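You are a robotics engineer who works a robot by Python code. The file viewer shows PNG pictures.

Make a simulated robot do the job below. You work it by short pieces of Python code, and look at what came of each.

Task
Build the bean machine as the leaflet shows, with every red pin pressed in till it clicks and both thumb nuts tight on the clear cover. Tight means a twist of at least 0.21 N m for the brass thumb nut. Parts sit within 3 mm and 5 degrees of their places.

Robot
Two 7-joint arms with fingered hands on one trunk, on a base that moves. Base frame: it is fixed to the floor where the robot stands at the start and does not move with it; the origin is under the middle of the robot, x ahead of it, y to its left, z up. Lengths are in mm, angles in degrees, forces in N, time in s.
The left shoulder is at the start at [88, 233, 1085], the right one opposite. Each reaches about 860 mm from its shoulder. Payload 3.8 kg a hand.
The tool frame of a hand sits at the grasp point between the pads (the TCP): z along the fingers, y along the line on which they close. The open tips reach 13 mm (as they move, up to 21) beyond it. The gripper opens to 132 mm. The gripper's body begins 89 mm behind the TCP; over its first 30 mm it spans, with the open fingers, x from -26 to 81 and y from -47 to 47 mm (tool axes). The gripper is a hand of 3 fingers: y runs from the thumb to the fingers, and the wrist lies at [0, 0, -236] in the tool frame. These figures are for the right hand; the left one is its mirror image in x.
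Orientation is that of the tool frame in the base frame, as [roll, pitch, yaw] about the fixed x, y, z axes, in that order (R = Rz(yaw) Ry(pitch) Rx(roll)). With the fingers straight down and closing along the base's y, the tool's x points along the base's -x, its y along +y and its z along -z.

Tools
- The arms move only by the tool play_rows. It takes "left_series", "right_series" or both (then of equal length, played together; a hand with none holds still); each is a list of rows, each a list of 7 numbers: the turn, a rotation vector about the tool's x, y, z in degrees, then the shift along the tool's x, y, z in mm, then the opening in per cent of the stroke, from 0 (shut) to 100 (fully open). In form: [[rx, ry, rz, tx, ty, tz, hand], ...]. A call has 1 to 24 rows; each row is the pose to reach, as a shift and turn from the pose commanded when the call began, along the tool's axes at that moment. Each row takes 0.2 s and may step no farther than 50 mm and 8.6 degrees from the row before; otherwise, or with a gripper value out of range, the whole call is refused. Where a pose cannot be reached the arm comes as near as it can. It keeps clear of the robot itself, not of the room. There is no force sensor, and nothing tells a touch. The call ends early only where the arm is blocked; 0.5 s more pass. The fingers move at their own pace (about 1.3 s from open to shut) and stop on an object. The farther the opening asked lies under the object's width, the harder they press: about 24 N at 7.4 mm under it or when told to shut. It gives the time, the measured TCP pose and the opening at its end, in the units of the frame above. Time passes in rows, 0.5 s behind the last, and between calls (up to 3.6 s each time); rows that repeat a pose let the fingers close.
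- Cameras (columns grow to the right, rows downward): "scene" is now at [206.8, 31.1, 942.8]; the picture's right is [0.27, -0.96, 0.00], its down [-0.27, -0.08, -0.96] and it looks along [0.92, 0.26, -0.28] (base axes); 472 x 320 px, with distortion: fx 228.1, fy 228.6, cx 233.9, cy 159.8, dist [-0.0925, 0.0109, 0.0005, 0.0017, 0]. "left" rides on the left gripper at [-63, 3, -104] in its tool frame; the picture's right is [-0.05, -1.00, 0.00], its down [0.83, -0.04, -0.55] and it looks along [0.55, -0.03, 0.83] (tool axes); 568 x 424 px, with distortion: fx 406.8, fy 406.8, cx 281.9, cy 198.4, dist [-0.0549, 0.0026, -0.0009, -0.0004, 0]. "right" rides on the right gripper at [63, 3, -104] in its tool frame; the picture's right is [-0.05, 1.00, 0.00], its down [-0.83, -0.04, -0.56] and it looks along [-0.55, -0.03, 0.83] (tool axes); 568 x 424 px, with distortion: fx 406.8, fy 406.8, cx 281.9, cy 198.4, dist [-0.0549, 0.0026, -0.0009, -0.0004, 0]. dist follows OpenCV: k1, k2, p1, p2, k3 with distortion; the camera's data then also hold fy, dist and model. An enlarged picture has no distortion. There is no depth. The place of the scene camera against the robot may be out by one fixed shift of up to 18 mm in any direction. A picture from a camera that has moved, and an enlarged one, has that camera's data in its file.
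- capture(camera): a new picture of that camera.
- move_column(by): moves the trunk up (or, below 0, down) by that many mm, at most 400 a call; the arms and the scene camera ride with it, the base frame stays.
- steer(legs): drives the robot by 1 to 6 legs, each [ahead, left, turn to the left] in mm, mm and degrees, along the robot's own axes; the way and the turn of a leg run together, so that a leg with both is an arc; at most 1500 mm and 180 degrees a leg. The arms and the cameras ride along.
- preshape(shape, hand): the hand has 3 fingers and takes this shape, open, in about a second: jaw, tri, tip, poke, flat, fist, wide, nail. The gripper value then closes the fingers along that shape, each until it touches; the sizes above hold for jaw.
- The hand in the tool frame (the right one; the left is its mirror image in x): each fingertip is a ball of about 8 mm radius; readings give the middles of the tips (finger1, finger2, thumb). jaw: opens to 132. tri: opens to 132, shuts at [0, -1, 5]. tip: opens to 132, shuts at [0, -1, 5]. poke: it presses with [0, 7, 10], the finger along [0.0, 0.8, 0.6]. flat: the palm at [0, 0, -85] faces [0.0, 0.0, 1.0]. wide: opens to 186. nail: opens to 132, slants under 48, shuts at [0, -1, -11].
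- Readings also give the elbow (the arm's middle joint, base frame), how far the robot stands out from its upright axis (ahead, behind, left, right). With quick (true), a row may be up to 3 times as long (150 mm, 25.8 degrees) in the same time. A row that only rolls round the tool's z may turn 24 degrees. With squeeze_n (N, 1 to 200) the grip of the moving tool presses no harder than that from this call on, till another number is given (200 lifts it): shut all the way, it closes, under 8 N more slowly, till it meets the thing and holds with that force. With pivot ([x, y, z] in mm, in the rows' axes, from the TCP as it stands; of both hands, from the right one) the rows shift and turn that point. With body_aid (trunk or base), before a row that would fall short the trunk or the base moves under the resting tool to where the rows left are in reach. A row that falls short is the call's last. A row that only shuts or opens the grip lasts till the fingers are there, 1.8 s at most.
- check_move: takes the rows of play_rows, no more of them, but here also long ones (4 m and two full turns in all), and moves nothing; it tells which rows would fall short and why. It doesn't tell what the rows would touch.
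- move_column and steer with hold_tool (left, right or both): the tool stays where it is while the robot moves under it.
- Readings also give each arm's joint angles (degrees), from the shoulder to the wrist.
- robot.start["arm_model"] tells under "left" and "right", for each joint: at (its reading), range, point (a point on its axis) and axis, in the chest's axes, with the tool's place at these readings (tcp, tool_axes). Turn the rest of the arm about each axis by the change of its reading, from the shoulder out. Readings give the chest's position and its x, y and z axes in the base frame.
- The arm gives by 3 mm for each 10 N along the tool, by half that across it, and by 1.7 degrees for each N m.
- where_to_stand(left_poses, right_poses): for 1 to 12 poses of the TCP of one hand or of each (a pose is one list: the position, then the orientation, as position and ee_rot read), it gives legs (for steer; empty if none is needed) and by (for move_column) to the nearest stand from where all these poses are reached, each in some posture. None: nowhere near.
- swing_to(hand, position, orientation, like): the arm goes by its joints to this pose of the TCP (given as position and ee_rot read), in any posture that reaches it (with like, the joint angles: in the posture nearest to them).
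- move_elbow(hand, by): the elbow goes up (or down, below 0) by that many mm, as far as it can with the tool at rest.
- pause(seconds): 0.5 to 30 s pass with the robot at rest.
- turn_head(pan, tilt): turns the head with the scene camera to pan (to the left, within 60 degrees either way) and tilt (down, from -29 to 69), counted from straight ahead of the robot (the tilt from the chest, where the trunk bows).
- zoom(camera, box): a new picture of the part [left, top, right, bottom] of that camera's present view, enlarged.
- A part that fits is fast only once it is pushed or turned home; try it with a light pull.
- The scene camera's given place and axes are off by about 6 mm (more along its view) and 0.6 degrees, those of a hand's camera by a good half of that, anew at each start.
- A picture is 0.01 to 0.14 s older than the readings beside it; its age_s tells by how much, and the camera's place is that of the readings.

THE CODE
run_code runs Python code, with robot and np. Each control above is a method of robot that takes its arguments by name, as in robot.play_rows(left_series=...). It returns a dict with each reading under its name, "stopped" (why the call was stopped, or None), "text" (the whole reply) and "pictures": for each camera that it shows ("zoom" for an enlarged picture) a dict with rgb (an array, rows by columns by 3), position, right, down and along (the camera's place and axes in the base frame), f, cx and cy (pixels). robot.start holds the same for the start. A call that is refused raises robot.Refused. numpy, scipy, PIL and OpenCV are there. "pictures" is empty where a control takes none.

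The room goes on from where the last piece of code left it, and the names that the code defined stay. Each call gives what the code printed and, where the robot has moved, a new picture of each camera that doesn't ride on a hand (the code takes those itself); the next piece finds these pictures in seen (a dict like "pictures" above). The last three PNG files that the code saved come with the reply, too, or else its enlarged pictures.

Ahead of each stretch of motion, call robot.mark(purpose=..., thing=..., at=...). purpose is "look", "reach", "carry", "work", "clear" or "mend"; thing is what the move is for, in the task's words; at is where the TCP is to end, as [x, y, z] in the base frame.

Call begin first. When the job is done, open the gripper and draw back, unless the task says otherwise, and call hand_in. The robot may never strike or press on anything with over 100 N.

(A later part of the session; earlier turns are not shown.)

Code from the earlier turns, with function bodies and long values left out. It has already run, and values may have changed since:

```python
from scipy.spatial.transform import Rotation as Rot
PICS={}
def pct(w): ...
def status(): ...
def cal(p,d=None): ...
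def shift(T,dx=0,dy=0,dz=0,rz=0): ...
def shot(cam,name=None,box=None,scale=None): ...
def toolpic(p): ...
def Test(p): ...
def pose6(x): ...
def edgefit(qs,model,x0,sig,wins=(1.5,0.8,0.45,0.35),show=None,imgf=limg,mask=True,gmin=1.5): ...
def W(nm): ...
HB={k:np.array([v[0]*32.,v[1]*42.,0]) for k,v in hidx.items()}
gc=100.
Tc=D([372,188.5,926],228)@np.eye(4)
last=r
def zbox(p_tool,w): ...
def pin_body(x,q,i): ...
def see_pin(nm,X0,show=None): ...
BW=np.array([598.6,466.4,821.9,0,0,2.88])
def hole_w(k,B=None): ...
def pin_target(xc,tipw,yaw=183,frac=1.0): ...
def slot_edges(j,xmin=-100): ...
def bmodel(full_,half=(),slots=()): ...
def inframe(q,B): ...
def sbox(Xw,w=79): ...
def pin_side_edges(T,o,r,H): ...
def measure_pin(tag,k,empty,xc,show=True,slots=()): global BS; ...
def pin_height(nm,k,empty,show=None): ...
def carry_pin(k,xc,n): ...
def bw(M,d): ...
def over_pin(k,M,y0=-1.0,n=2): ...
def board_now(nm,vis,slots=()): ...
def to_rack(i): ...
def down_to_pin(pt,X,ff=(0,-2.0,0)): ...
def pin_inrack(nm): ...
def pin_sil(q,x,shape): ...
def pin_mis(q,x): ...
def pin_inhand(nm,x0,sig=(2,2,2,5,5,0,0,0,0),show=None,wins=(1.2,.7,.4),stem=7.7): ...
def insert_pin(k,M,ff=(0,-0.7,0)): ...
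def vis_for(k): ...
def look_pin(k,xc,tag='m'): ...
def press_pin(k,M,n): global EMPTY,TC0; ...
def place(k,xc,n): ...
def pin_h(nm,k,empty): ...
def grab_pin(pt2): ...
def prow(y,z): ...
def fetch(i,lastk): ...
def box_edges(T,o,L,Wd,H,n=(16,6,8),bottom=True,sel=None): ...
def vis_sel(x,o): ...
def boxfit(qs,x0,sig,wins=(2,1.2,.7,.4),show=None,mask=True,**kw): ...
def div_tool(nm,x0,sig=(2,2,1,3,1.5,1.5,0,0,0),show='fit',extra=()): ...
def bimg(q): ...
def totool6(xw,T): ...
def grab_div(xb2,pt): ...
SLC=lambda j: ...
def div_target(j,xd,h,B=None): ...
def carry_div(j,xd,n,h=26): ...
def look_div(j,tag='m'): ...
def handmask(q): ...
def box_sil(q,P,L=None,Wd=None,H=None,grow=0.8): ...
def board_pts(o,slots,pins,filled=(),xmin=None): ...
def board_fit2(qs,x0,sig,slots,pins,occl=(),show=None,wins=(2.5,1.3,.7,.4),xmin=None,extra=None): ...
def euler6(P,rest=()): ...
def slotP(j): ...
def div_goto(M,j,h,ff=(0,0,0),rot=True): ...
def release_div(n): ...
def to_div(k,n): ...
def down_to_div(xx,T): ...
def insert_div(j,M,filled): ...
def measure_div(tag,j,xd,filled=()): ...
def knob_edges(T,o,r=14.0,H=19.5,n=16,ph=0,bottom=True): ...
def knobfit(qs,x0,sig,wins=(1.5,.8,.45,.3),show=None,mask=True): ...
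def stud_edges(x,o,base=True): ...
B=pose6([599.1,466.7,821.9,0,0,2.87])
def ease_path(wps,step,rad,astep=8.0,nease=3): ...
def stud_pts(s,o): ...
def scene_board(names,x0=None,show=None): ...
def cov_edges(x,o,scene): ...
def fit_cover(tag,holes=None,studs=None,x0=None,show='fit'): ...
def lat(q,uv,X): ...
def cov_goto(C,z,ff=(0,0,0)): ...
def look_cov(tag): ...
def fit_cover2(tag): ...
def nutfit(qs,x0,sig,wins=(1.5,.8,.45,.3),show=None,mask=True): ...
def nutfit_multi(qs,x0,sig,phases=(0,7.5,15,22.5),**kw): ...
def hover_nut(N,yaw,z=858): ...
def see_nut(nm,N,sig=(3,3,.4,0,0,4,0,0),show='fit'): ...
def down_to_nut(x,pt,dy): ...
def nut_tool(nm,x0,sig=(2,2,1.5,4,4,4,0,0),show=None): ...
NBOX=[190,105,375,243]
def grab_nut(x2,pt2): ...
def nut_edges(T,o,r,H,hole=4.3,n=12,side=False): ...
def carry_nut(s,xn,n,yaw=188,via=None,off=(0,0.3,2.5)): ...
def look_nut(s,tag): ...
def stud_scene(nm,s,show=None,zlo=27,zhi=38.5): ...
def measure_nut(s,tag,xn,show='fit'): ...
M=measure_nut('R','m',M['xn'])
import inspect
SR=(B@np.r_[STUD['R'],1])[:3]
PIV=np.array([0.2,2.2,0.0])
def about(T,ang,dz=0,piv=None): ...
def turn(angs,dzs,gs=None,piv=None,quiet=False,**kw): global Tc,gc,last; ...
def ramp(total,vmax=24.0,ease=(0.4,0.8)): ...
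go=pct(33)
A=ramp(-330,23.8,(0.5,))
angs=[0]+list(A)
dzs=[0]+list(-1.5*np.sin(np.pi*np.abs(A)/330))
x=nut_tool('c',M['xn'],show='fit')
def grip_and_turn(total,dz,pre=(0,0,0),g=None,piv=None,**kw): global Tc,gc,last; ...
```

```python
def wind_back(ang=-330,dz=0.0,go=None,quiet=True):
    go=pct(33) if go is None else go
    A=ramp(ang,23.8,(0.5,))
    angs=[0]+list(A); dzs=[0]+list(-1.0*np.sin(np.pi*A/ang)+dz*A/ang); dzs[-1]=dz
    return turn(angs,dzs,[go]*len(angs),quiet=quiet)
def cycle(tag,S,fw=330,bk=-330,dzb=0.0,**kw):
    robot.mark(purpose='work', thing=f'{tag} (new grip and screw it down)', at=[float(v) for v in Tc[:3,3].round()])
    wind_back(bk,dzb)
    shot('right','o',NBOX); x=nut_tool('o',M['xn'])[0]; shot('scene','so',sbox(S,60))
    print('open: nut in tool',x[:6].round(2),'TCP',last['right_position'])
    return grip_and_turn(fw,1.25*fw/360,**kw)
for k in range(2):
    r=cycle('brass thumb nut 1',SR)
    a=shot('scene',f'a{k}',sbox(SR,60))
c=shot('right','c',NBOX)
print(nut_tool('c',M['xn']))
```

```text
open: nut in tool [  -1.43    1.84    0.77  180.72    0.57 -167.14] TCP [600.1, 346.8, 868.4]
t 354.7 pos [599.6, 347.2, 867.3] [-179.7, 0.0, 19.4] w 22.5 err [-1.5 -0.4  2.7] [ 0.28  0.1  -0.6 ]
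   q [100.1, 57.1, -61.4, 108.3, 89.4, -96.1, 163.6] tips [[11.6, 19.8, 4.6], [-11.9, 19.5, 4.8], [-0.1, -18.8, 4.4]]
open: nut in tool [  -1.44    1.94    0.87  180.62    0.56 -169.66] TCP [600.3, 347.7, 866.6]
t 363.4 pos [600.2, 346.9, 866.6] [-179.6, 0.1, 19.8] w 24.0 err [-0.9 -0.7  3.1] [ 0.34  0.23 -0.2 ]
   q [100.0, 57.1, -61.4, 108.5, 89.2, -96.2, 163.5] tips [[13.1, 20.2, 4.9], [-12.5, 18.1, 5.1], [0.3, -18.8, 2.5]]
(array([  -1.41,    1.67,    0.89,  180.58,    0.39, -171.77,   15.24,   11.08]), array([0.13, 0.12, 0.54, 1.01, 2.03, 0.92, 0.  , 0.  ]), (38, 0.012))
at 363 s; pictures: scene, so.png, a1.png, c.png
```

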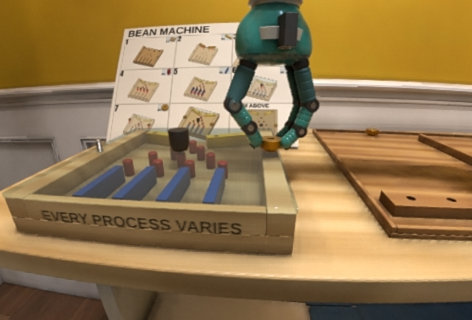

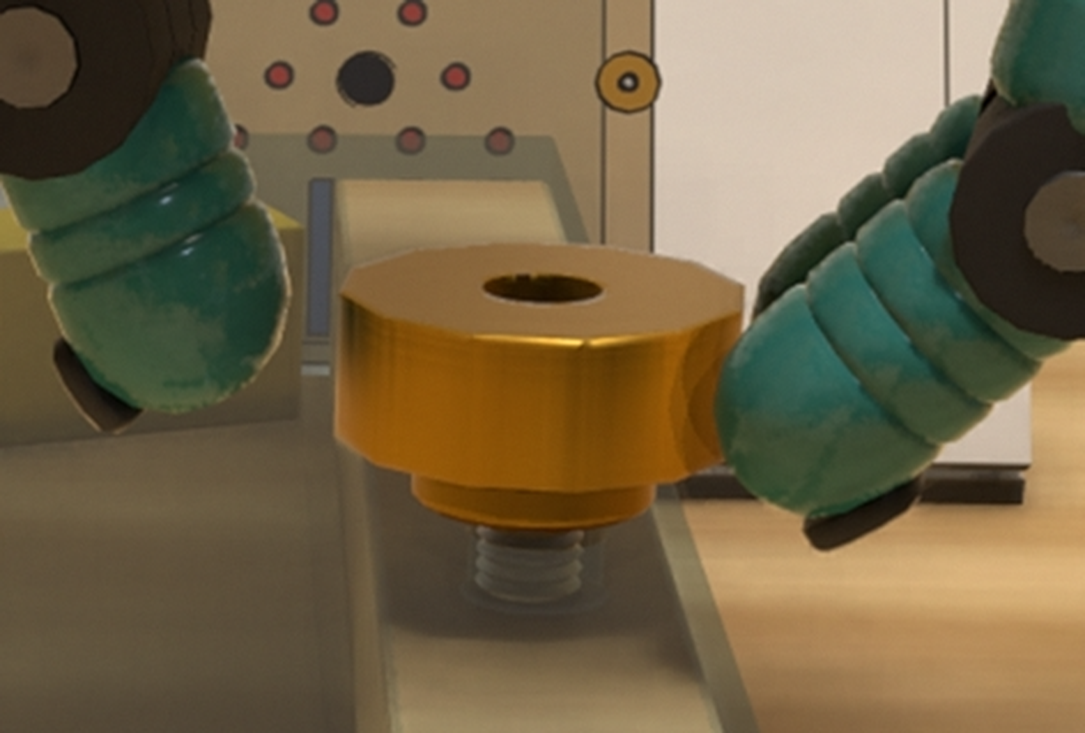

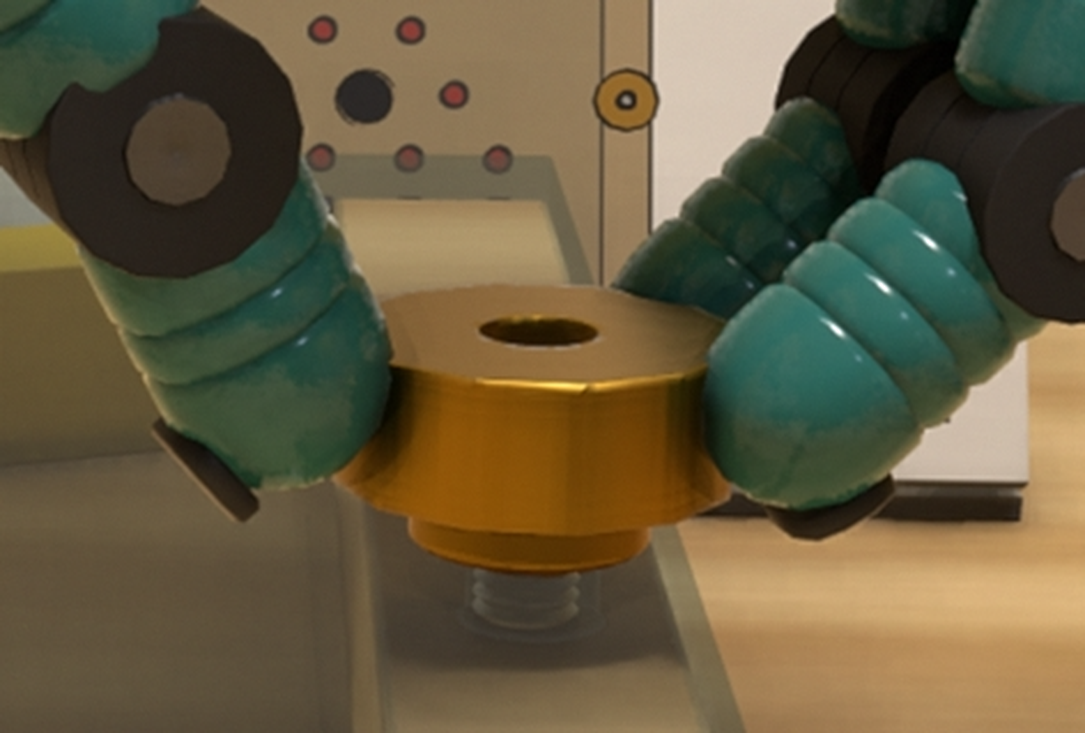

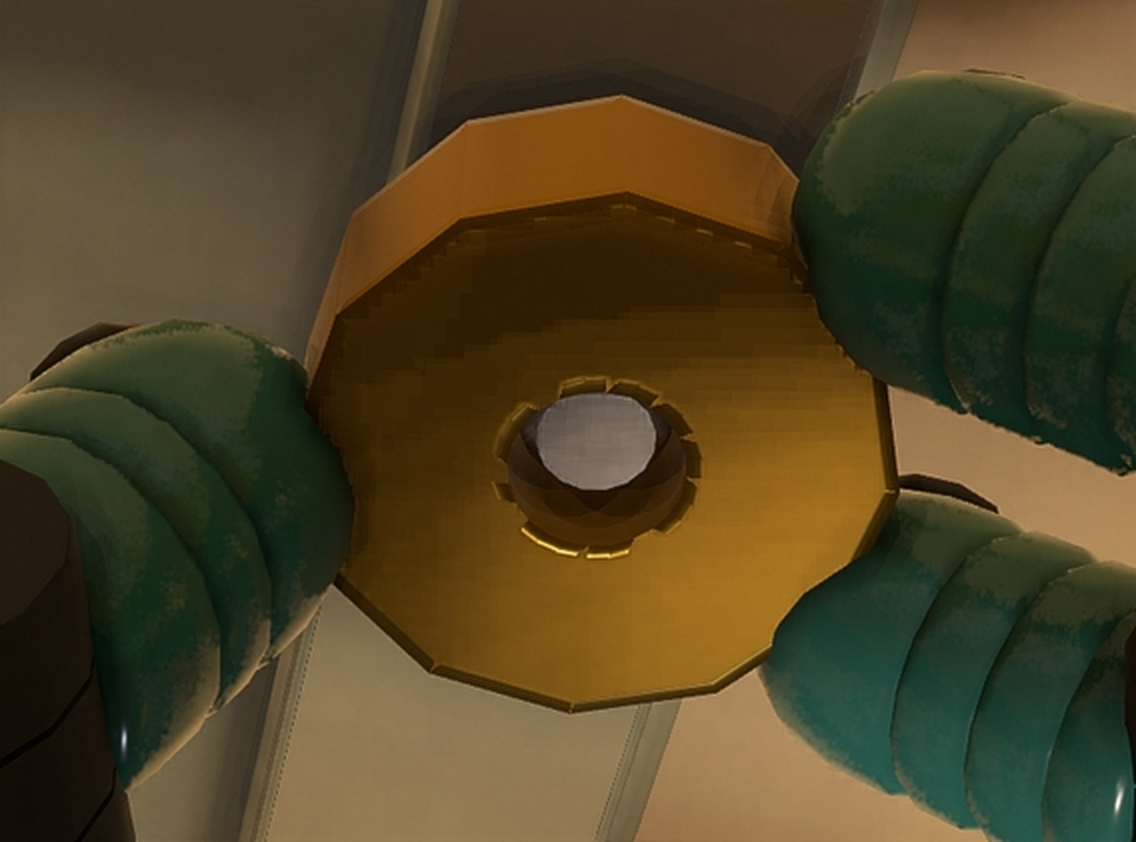

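```python
r=cycle('brass thumb nut 1',SR,fw=307,bk=-307,dzb=0.3,squeeze_n=5)
a=shot('scene','a',sbox(SR,60))
c=shot('right','c',NBOX)
print(nut_tool('c',M['xn']))
```

```text
open: nut in tool [  -1.42    1.67    0.5   180.3     0.28 -164.31] TCP [602.3, 347.1, 865.2]
t 371.4 pos [601.8, 345.8, 864.6] [-179.6, -0.2, 19.4] w 23.1 err [ 0.7 -1.8  2.5] [ 0.44 -0.05 -0.6 ]
   q [99.4, 56.9, -60.3, 108.6, 88.6, -96.7, 163.8] tips [[12.2, 19.5, 5.6], [-12.5, 20.3, 4.5], [0.6, -17.9, 3.3]]
(array([  -2.65,    2.22,    0.16,  180.73,    0.04, -158.41,   15.24,   11.08]), array([0.13, 0.17, 0.43, 1.16, 1.69, 1.02, 0.  , 0.  ]), (35, 0.008))
at 371 s; pictures: scene, so.png, a.png, c.png
```

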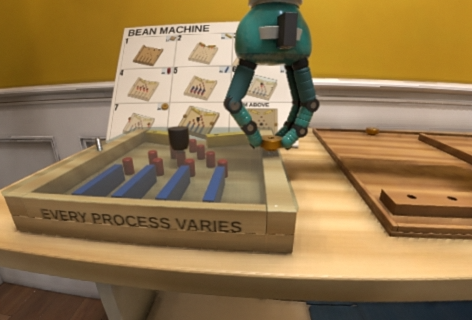

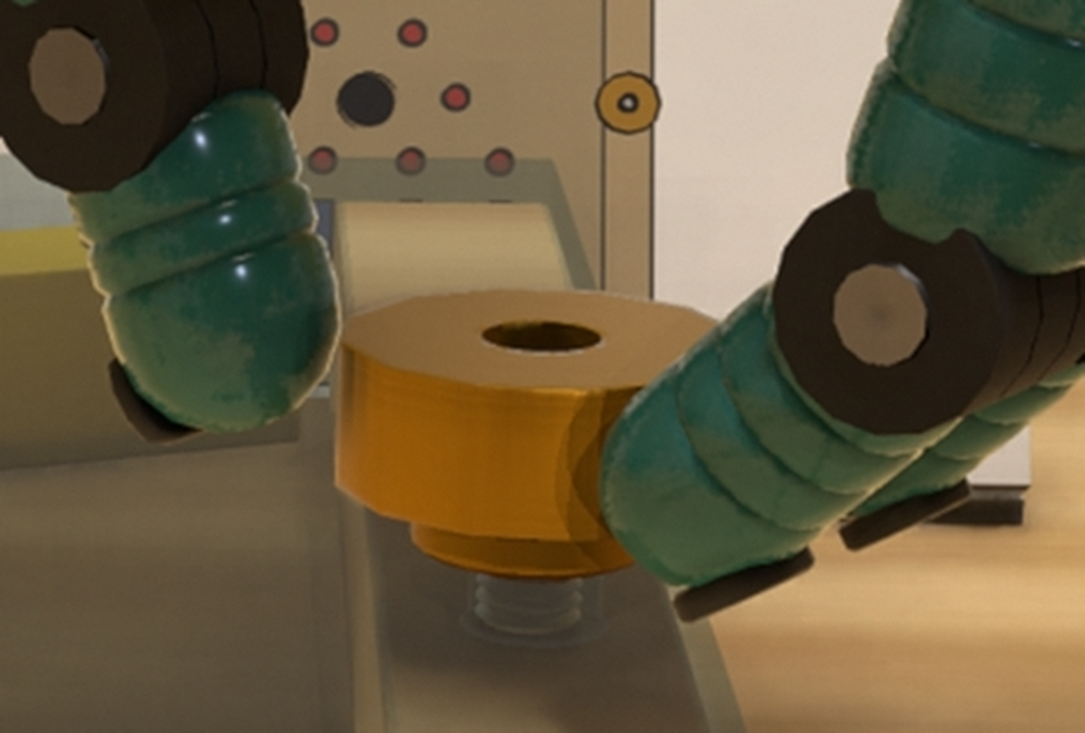

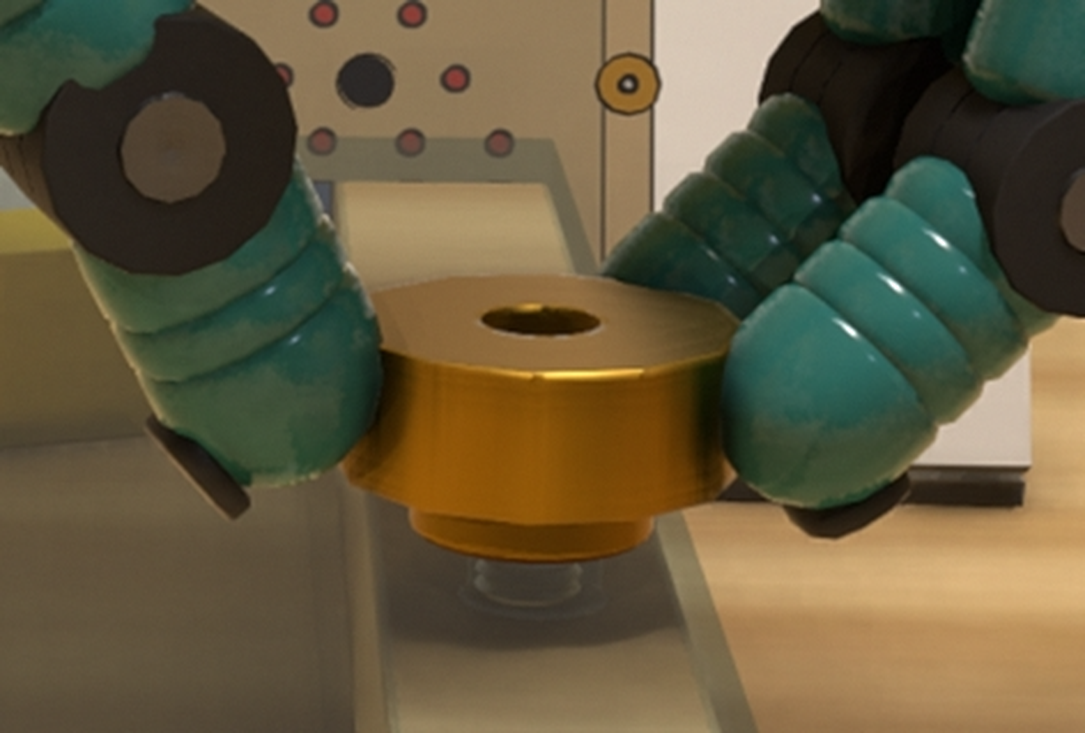

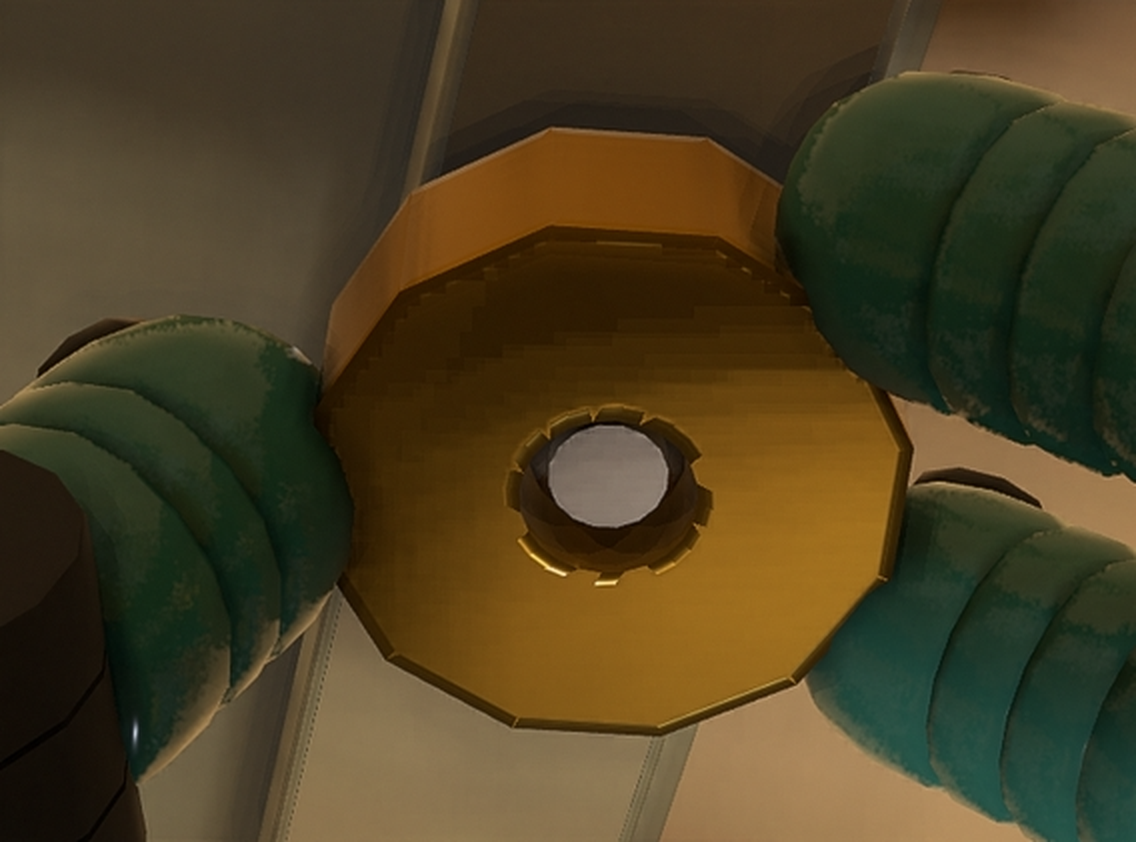

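```python
PICS['c_prev']=PICS['c']; PICS['o_prev']=PICS['o']
robot.mark(purpose='work', thing='brass thumb nut 1 (new grip and screw it down)', at=[601,346,864])
wind_back(-324,0.0)
shot('right','o',NBOX); x=nut_tool('o',M['xn'])[0]; print('open',x[:6].round(2))
r=grip_and_turn(12,0.05,(np.clip(x[0]+2.2,-0.7,0.7),np.clip(x[1]-1.7,-0.7,0.7),0),squeeze_n=6)
a=shot('scene','a',sbox(SR,60))
c=shot('right','c',NBOX)
print(nut_tool('c',M['xn']))
```

```text
open [  -1.38    2.18    0.71  180.27    0.24 -163.41]
t 377.2 pos [602.2, 346.6, 864.2] [-179.8, 0.3, -28.4] w 24.9 err [-1.2 -0.4  2.1] [ 0.32  0.17 -0.4 ]
   q [100.7, 57.6, -62.2, 108.0, 89.6, -95.5, -149.0] tips [[11.9, 18.9, 4.4], [-11.7, 20.7, 5.2], [0.0, -20.0, 3.0]]
(array([  -3.05,    1.26,    0.59,  180.59,    0.19, -169.97,   15.24,   11.08]), array([0.13, 0.12, 0.39, 0.9 , 1.48, 0.87, 0.  , 0.  ]), (40, 0.009))
at 377 s; pictures: scene, o.png, a.png, c.png
```

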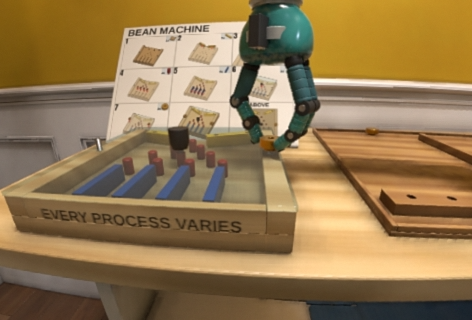

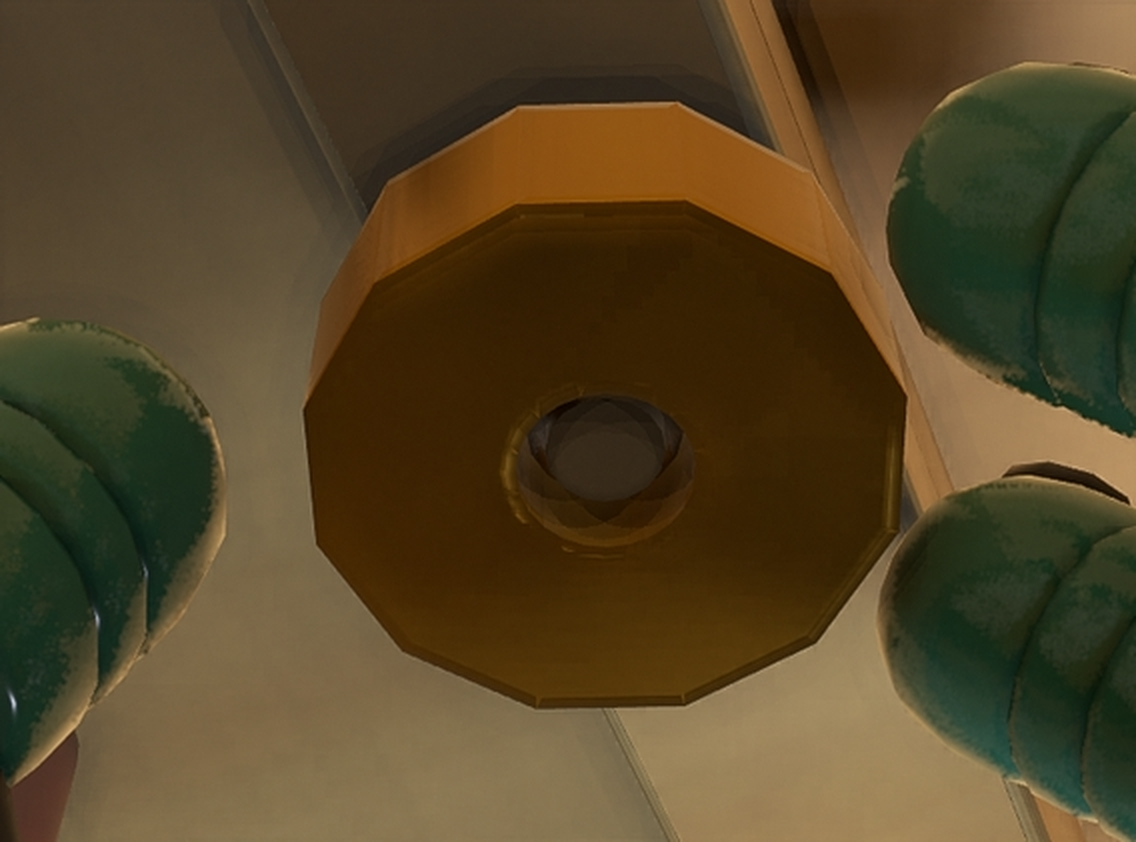

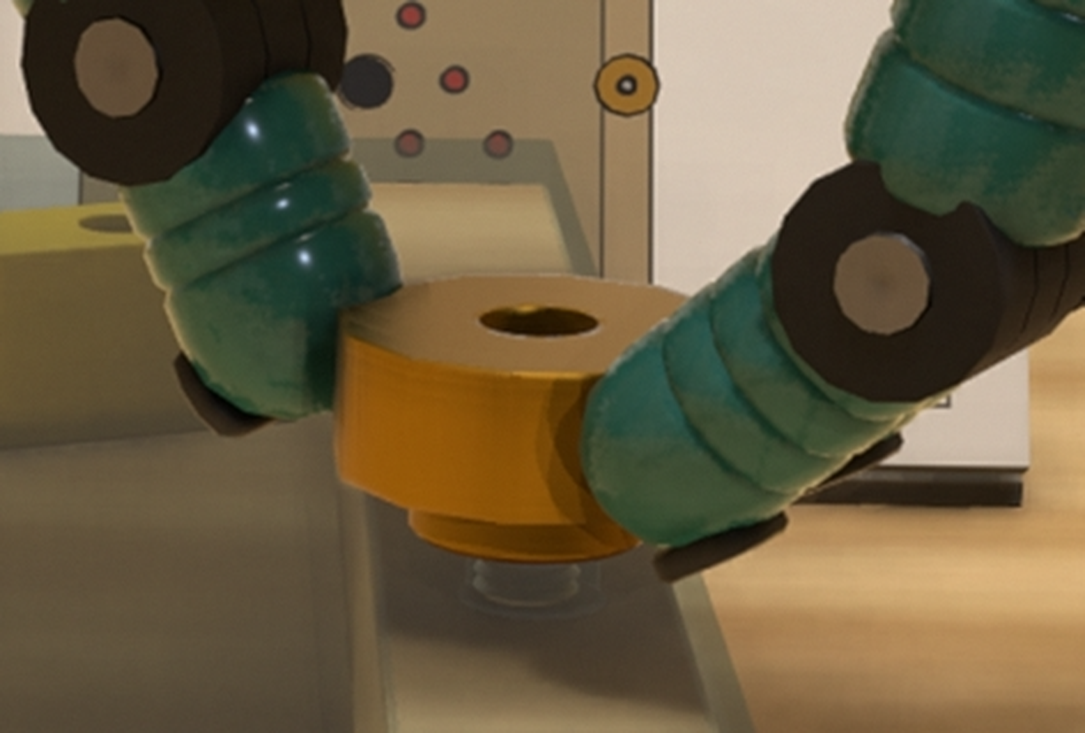

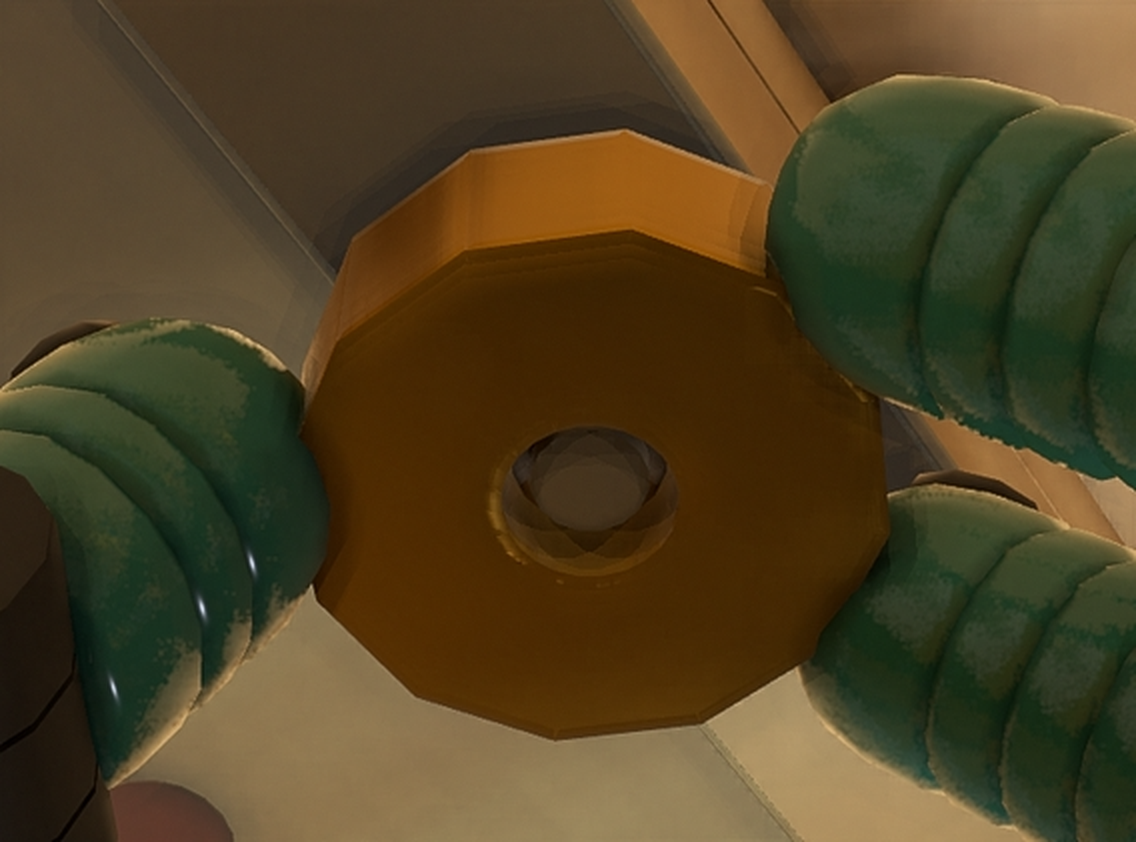

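```python
def nutyaw(x0=None,show=None):
    shot('right','c',NBOX)
    x0=np.array(M['xn']) if x0 is None else np.array(x0)
    best=None
    for y in (-179,-171,-163,-155):
        xx=x0.copy(); xx[5]=y
        try:
            x,s,inf=nut_tool('c',xx)
        except Exception as e: continue
        if best is None or (inf[0]/(inf[1]+0.02))>best[3]: best=(x,s,inf,inf[0]/(inf[1]+0.02))
    return best[0],best[2]
robot.mark(purpose='work', thing='brass thumb nut 1 (tighten)', at=[602,346,864])
PICS['a_prev']=PICS['a']
r=turn([0,0,4,8],[0,0,0,0.03],squeeze_n=10)
a=shot('scene','a',sbox(SR,60))
print(nutyaw())
```

```text
t 378.4 pos [602.4, 346.5, 864.3] [-179.9, 0.2, -36.3] w 23.1 err [-1.3 -0.3  2.3] [ 0.2  0.1 -0.3]
   q [100.6, 57.5, -62.0, 108.1, 89.5, -95.7, -141.0] tips [[12.6, 17.4, 5.1], [-12.2, 20.1, 5.3], [0.6, -19.0, 3.0]]
(array([  -2.9 ,    1.35,    0.76,  180.52,    0.25, -170.64,   15.24,   11.08]), (38, 0.01))
at 378 s; pictures: scene, a.png, c.png
```

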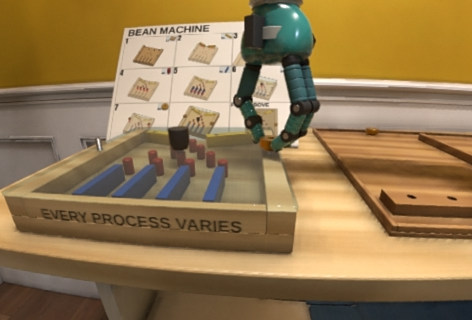

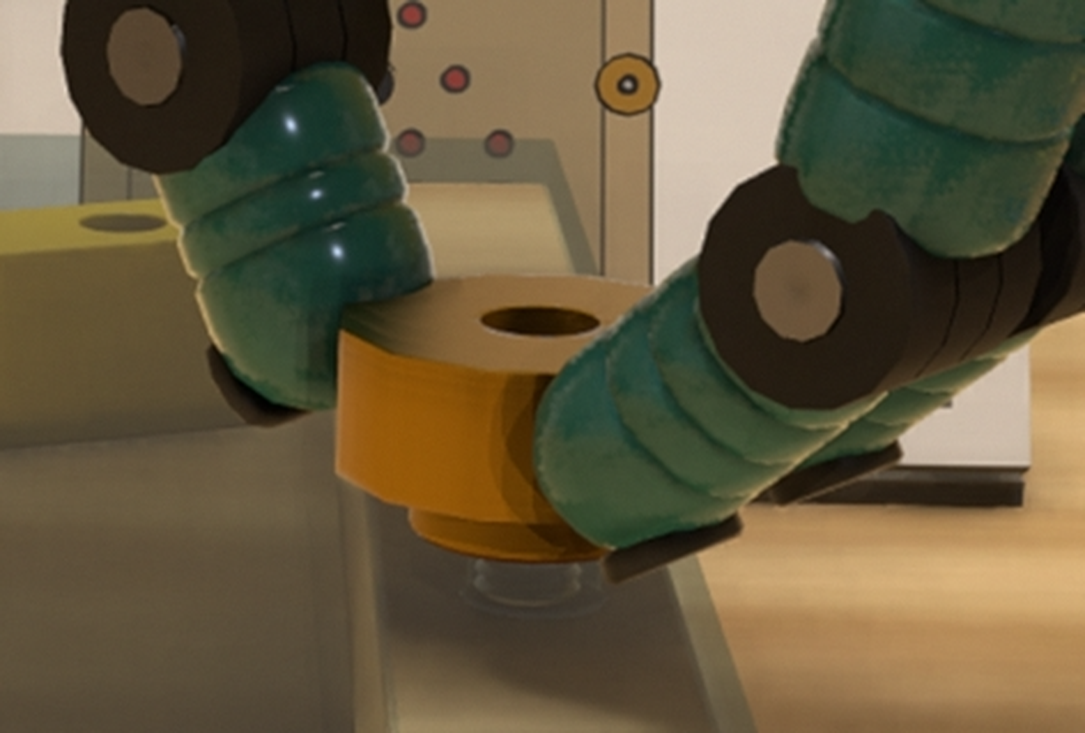

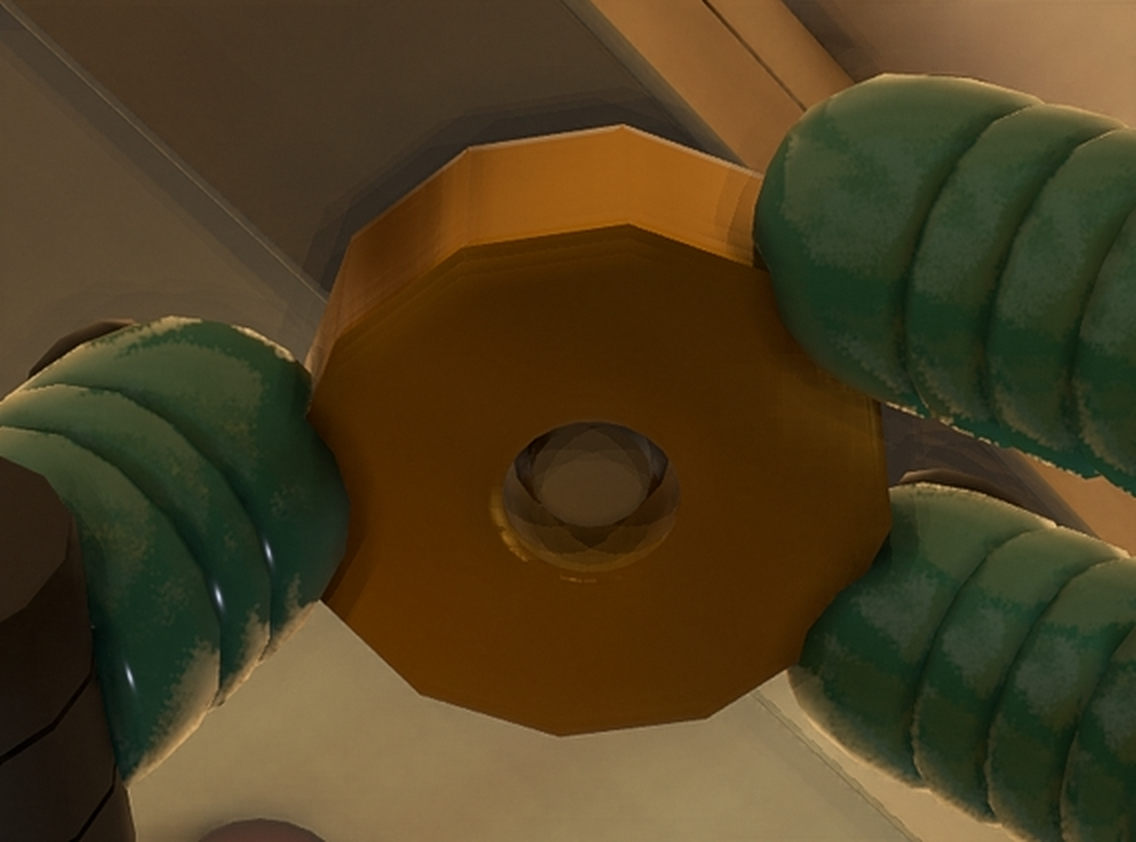

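```python
def wrap30(a): return (a+15)%30-15
x,_=nutyaw(); y0=x[5]
tot=0
for st in (75,45,45,45,45):
    r=turn(list(ramp(st,23.8,(0.5,))),list(ramp(st,23.8,(0.5,))*1.25/360),squeeze_n=7)
    tot+=st
    x,inf=nutyaw(); d=wrap30(x[5]-y0); y0=x[5]
    print('turned',tot,'in-hand',x[:6].round(2),'slip',round(d,2),inf)
    if abs(d)>2.5: break
a=shot('scene','a',sbox(SR,60))
```

```text
t 379.9 pos [603.3, 340.5, 863.3] [179.9, 0.2, -111.0] w 22.4 err [-1.4 -3.8  1.5] [0.22 0.02 0.  ]
   q [100.7, 58.2, -62.3, 108.7, 89.6, -95.5, -66.4] tips [[11.8, 15.6, 3.3], [-12.2, 21.1, 5.1], [-0.5, -19.7, 4.4]]
turned 75 in-hand [  -5.42    1.54   -0.32  178.87   -0.59 -191.5 ] slip 9.55 (35, 0.029)
at 380 s; pictures: scene, c.png, a.png
```

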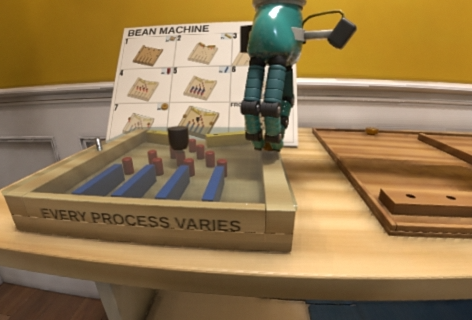

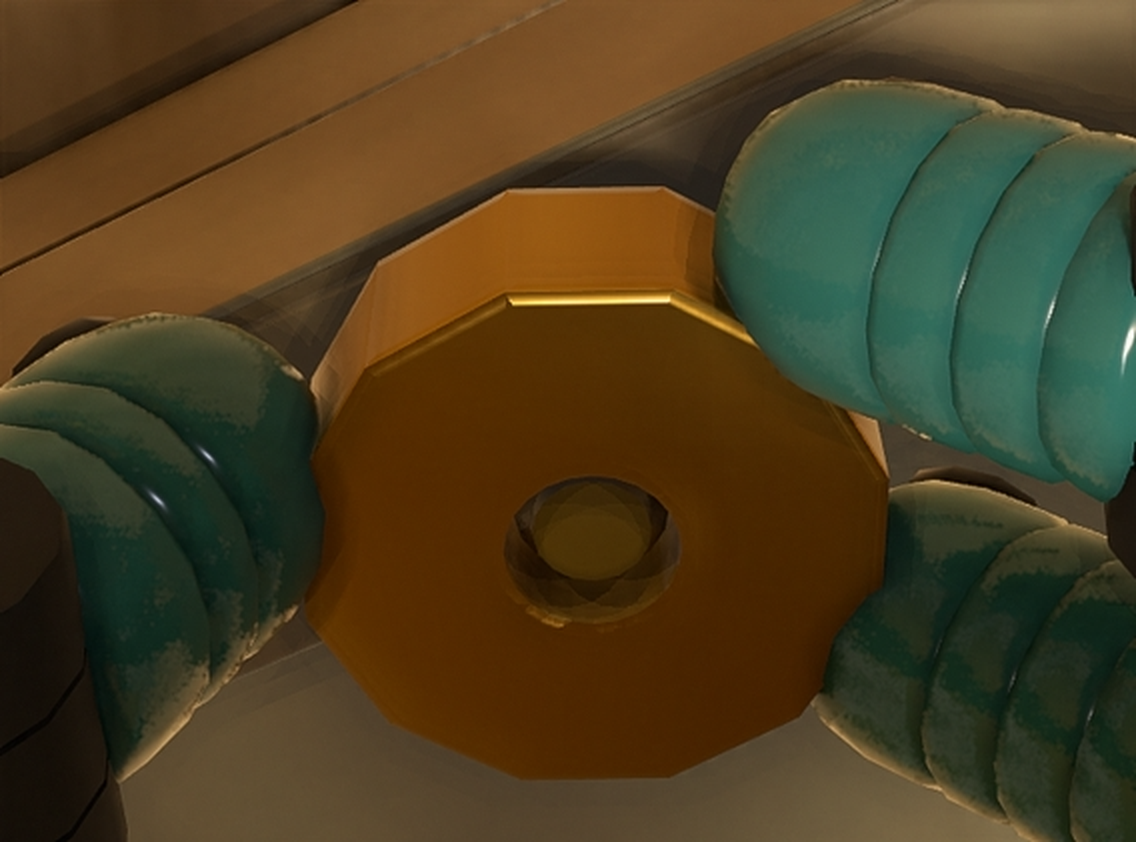

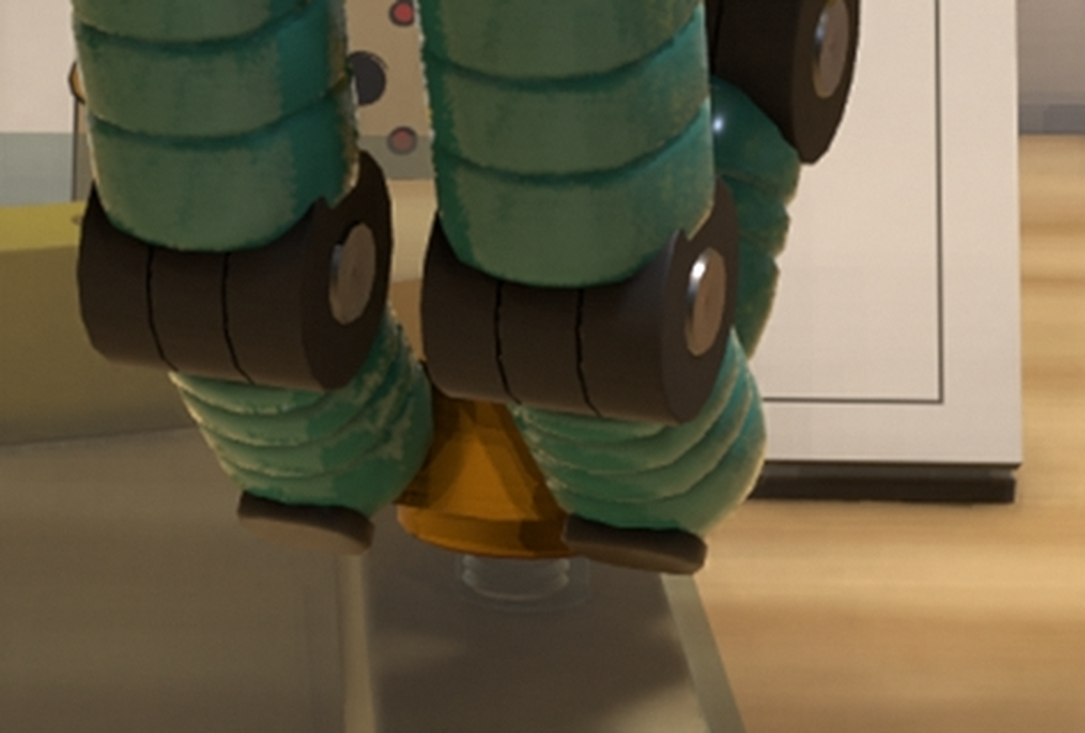

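```python
shot('right','f0')
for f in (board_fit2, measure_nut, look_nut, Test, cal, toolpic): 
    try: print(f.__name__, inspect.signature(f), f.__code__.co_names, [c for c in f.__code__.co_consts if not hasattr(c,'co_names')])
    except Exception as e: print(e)
print(last['right_ee_rot'], euler6(Tc) if callable(euler6) else '')
```

```text
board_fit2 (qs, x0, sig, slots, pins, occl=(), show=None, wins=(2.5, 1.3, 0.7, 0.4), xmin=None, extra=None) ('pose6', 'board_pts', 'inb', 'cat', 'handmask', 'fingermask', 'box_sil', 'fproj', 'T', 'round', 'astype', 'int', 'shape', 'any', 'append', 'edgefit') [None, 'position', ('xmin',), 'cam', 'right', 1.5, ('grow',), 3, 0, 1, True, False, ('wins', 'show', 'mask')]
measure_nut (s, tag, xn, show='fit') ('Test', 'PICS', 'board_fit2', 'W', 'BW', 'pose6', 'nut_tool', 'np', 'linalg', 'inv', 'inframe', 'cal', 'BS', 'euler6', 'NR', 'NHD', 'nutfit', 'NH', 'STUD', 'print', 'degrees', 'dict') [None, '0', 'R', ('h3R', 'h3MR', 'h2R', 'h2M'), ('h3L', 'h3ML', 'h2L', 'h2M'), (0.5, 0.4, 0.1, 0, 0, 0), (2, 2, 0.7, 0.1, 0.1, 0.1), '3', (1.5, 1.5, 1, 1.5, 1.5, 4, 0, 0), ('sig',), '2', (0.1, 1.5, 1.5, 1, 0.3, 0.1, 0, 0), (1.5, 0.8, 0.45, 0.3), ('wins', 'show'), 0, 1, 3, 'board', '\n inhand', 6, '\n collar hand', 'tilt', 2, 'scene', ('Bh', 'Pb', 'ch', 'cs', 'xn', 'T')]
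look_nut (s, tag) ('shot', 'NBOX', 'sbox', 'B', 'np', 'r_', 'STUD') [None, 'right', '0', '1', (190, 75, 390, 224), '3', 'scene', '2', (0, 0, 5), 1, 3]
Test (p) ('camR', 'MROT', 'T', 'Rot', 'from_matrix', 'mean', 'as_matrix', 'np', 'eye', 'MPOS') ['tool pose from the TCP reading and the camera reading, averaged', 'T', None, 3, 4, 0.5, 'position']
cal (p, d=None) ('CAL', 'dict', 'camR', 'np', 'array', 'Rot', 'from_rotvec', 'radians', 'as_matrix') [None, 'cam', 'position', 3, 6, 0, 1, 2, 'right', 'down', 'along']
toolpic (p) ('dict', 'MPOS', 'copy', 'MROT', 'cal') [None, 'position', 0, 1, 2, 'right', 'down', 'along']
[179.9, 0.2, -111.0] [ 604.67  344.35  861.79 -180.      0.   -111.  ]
at 380 s; pictures: f0.png
```

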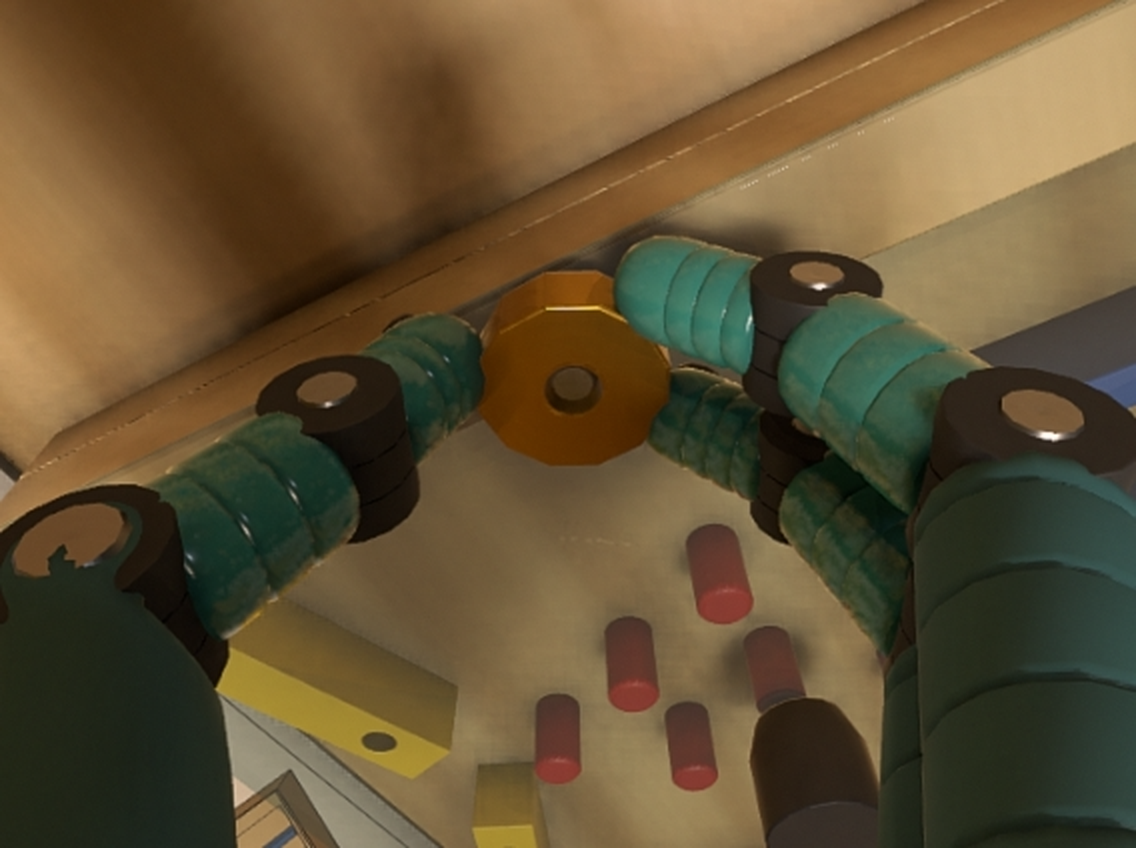

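```python
import dis,io,contextlib
s=io.StringIO()
with contextlib.redirect_stdout(s): dis.dis(measure_nut)
L=[l for l in s.getvalue().split('\n') if l.strip()]
print('\n'.join(l[10:] for l in L[:62]))
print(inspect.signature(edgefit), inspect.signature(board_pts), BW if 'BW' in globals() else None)
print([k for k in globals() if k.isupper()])
```

```text
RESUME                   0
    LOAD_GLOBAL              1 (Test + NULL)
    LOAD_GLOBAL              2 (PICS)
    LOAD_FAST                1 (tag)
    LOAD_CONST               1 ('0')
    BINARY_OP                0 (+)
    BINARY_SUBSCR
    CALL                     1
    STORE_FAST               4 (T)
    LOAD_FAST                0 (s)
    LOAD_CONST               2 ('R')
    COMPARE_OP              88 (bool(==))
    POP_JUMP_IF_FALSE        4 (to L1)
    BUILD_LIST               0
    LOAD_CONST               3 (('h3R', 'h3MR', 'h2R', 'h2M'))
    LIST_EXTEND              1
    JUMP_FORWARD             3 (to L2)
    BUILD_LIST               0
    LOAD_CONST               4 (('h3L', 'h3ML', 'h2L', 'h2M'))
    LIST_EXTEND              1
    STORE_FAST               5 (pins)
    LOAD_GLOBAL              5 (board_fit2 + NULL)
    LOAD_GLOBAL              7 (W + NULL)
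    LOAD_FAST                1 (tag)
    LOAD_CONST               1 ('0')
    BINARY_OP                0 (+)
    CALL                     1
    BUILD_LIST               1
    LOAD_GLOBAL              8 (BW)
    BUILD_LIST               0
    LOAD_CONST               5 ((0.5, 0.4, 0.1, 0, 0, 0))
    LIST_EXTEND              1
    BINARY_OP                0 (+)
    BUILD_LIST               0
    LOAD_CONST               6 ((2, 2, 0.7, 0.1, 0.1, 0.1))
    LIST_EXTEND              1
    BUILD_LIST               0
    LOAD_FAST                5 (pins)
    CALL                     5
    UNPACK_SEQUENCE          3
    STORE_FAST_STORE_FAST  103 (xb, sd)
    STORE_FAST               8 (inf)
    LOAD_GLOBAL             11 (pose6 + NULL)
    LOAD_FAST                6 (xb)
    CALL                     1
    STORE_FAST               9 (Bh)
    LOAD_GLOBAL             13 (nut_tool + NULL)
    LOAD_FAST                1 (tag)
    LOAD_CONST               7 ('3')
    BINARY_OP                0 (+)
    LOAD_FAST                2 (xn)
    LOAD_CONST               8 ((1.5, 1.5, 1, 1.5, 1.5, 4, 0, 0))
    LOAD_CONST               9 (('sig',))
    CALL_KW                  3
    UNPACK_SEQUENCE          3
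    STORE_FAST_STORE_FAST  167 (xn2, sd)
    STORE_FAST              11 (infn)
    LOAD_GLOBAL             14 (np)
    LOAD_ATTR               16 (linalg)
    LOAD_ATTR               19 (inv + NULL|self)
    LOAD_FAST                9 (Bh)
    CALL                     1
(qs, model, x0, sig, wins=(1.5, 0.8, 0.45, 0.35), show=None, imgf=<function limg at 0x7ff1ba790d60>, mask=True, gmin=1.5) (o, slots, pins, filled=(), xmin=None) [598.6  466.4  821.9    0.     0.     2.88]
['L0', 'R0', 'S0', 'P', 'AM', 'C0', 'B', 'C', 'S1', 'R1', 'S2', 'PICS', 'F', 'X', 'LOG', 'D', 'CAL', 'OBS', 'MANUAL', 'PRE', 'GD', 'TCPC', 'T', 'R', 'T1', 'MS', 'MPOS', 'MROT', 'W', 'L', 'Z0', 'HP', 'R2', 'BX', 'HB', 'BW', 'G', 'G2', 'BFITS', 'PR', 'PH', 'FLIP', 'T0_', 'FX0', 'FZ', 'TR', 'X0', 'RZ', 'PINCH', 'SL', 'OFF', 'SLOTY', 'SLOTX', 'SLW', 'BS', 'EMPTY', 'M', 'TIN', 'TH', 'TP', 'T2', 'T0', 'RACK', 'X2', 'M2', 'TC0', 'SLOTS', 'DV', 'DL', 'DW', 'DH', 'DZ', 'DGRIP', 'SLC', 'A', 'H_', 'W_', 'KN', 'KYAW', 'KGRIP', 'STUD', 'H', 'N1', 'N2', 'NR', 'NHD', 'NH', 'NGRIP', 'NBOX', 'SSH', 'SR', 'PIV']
at 380 s; pictures: none, as the robot has not moved
```

```python
import types
def gl(code):
    out=set(i.argval for i in dis.get_instructions(code) if i.opname=='LOAD_GLOBAL')
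    for c_ in code.co_consts:
        if isinstance(c_,types.CodeType): out|=gl(c_)
    return out
for k_,f_ in list(globals().items()):
    if isinstance(f_,types.FunctionType):
        u=gl(f_.__code__)&{'L','SL','A','a','b','c','r','x','go','pre','turn','ramp','about','cycle','s','T0','d','st','tot','y0','inf','angs','dzs','k','f'}
        if u and k_ not in('f_',): print(k_,u)
print(HB.keys() if hasattr(HB,'keys') else HB)
def rel_yaw(name,pins,show=None,x0=None):
    """yaw of the board as seen from a hand at its COMMANDED pose -> hand's lag"""
    q=W(name)
    xb,sd,inf=board_fit2([q],np.array(BW)+[0.5,0.4,0.1,0,0,0] if x0 is None else x0,[3,3,1.5,0.5,0.5,1.5],[],pins,show=show)
    Bt=np.linalg.inv(Test(PICS[name]))@pose6(xb)     # board in the tool frame
    Th=B@np.linalg.inv(Bt)                            # hand pose if the board is at B
    E=PICS[name]['Tc']
    rv=np.degrees(Rot.from_matrix(Th[:3,:3]@E[:3,:3].T).as_rotvec())
    return rv,(Th[:3,3]-E[:3,3]),sd,inf
print(rel_yaw('f0',['h3R','h2R','h1R','h1L','h0'][:0]+[k for k in HB if k.startswith('h')],show='fit'))
```

```text
pin_target {'SL'}
measure_pin {'SL'}
turn {'about'}
grip_and_turn {'about', 'ramp'}
wind_back {'turn', 'ramp'}
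dict_keys(['h0', 'h1R', 'h1L', 'h2R', 'h2M', 'h2L', 'h3R', 'h3MR', 'h3ML', 'h3L'])
(array([ 0.51, -0.06,  0.01]), array([-1.87, -5.61,  1.06]), array([0.14, 0.45, 0.37, 0.2 , 0.2 , 0.11]), (170, 0.094))
at 380 s; pictures: fit.png
```

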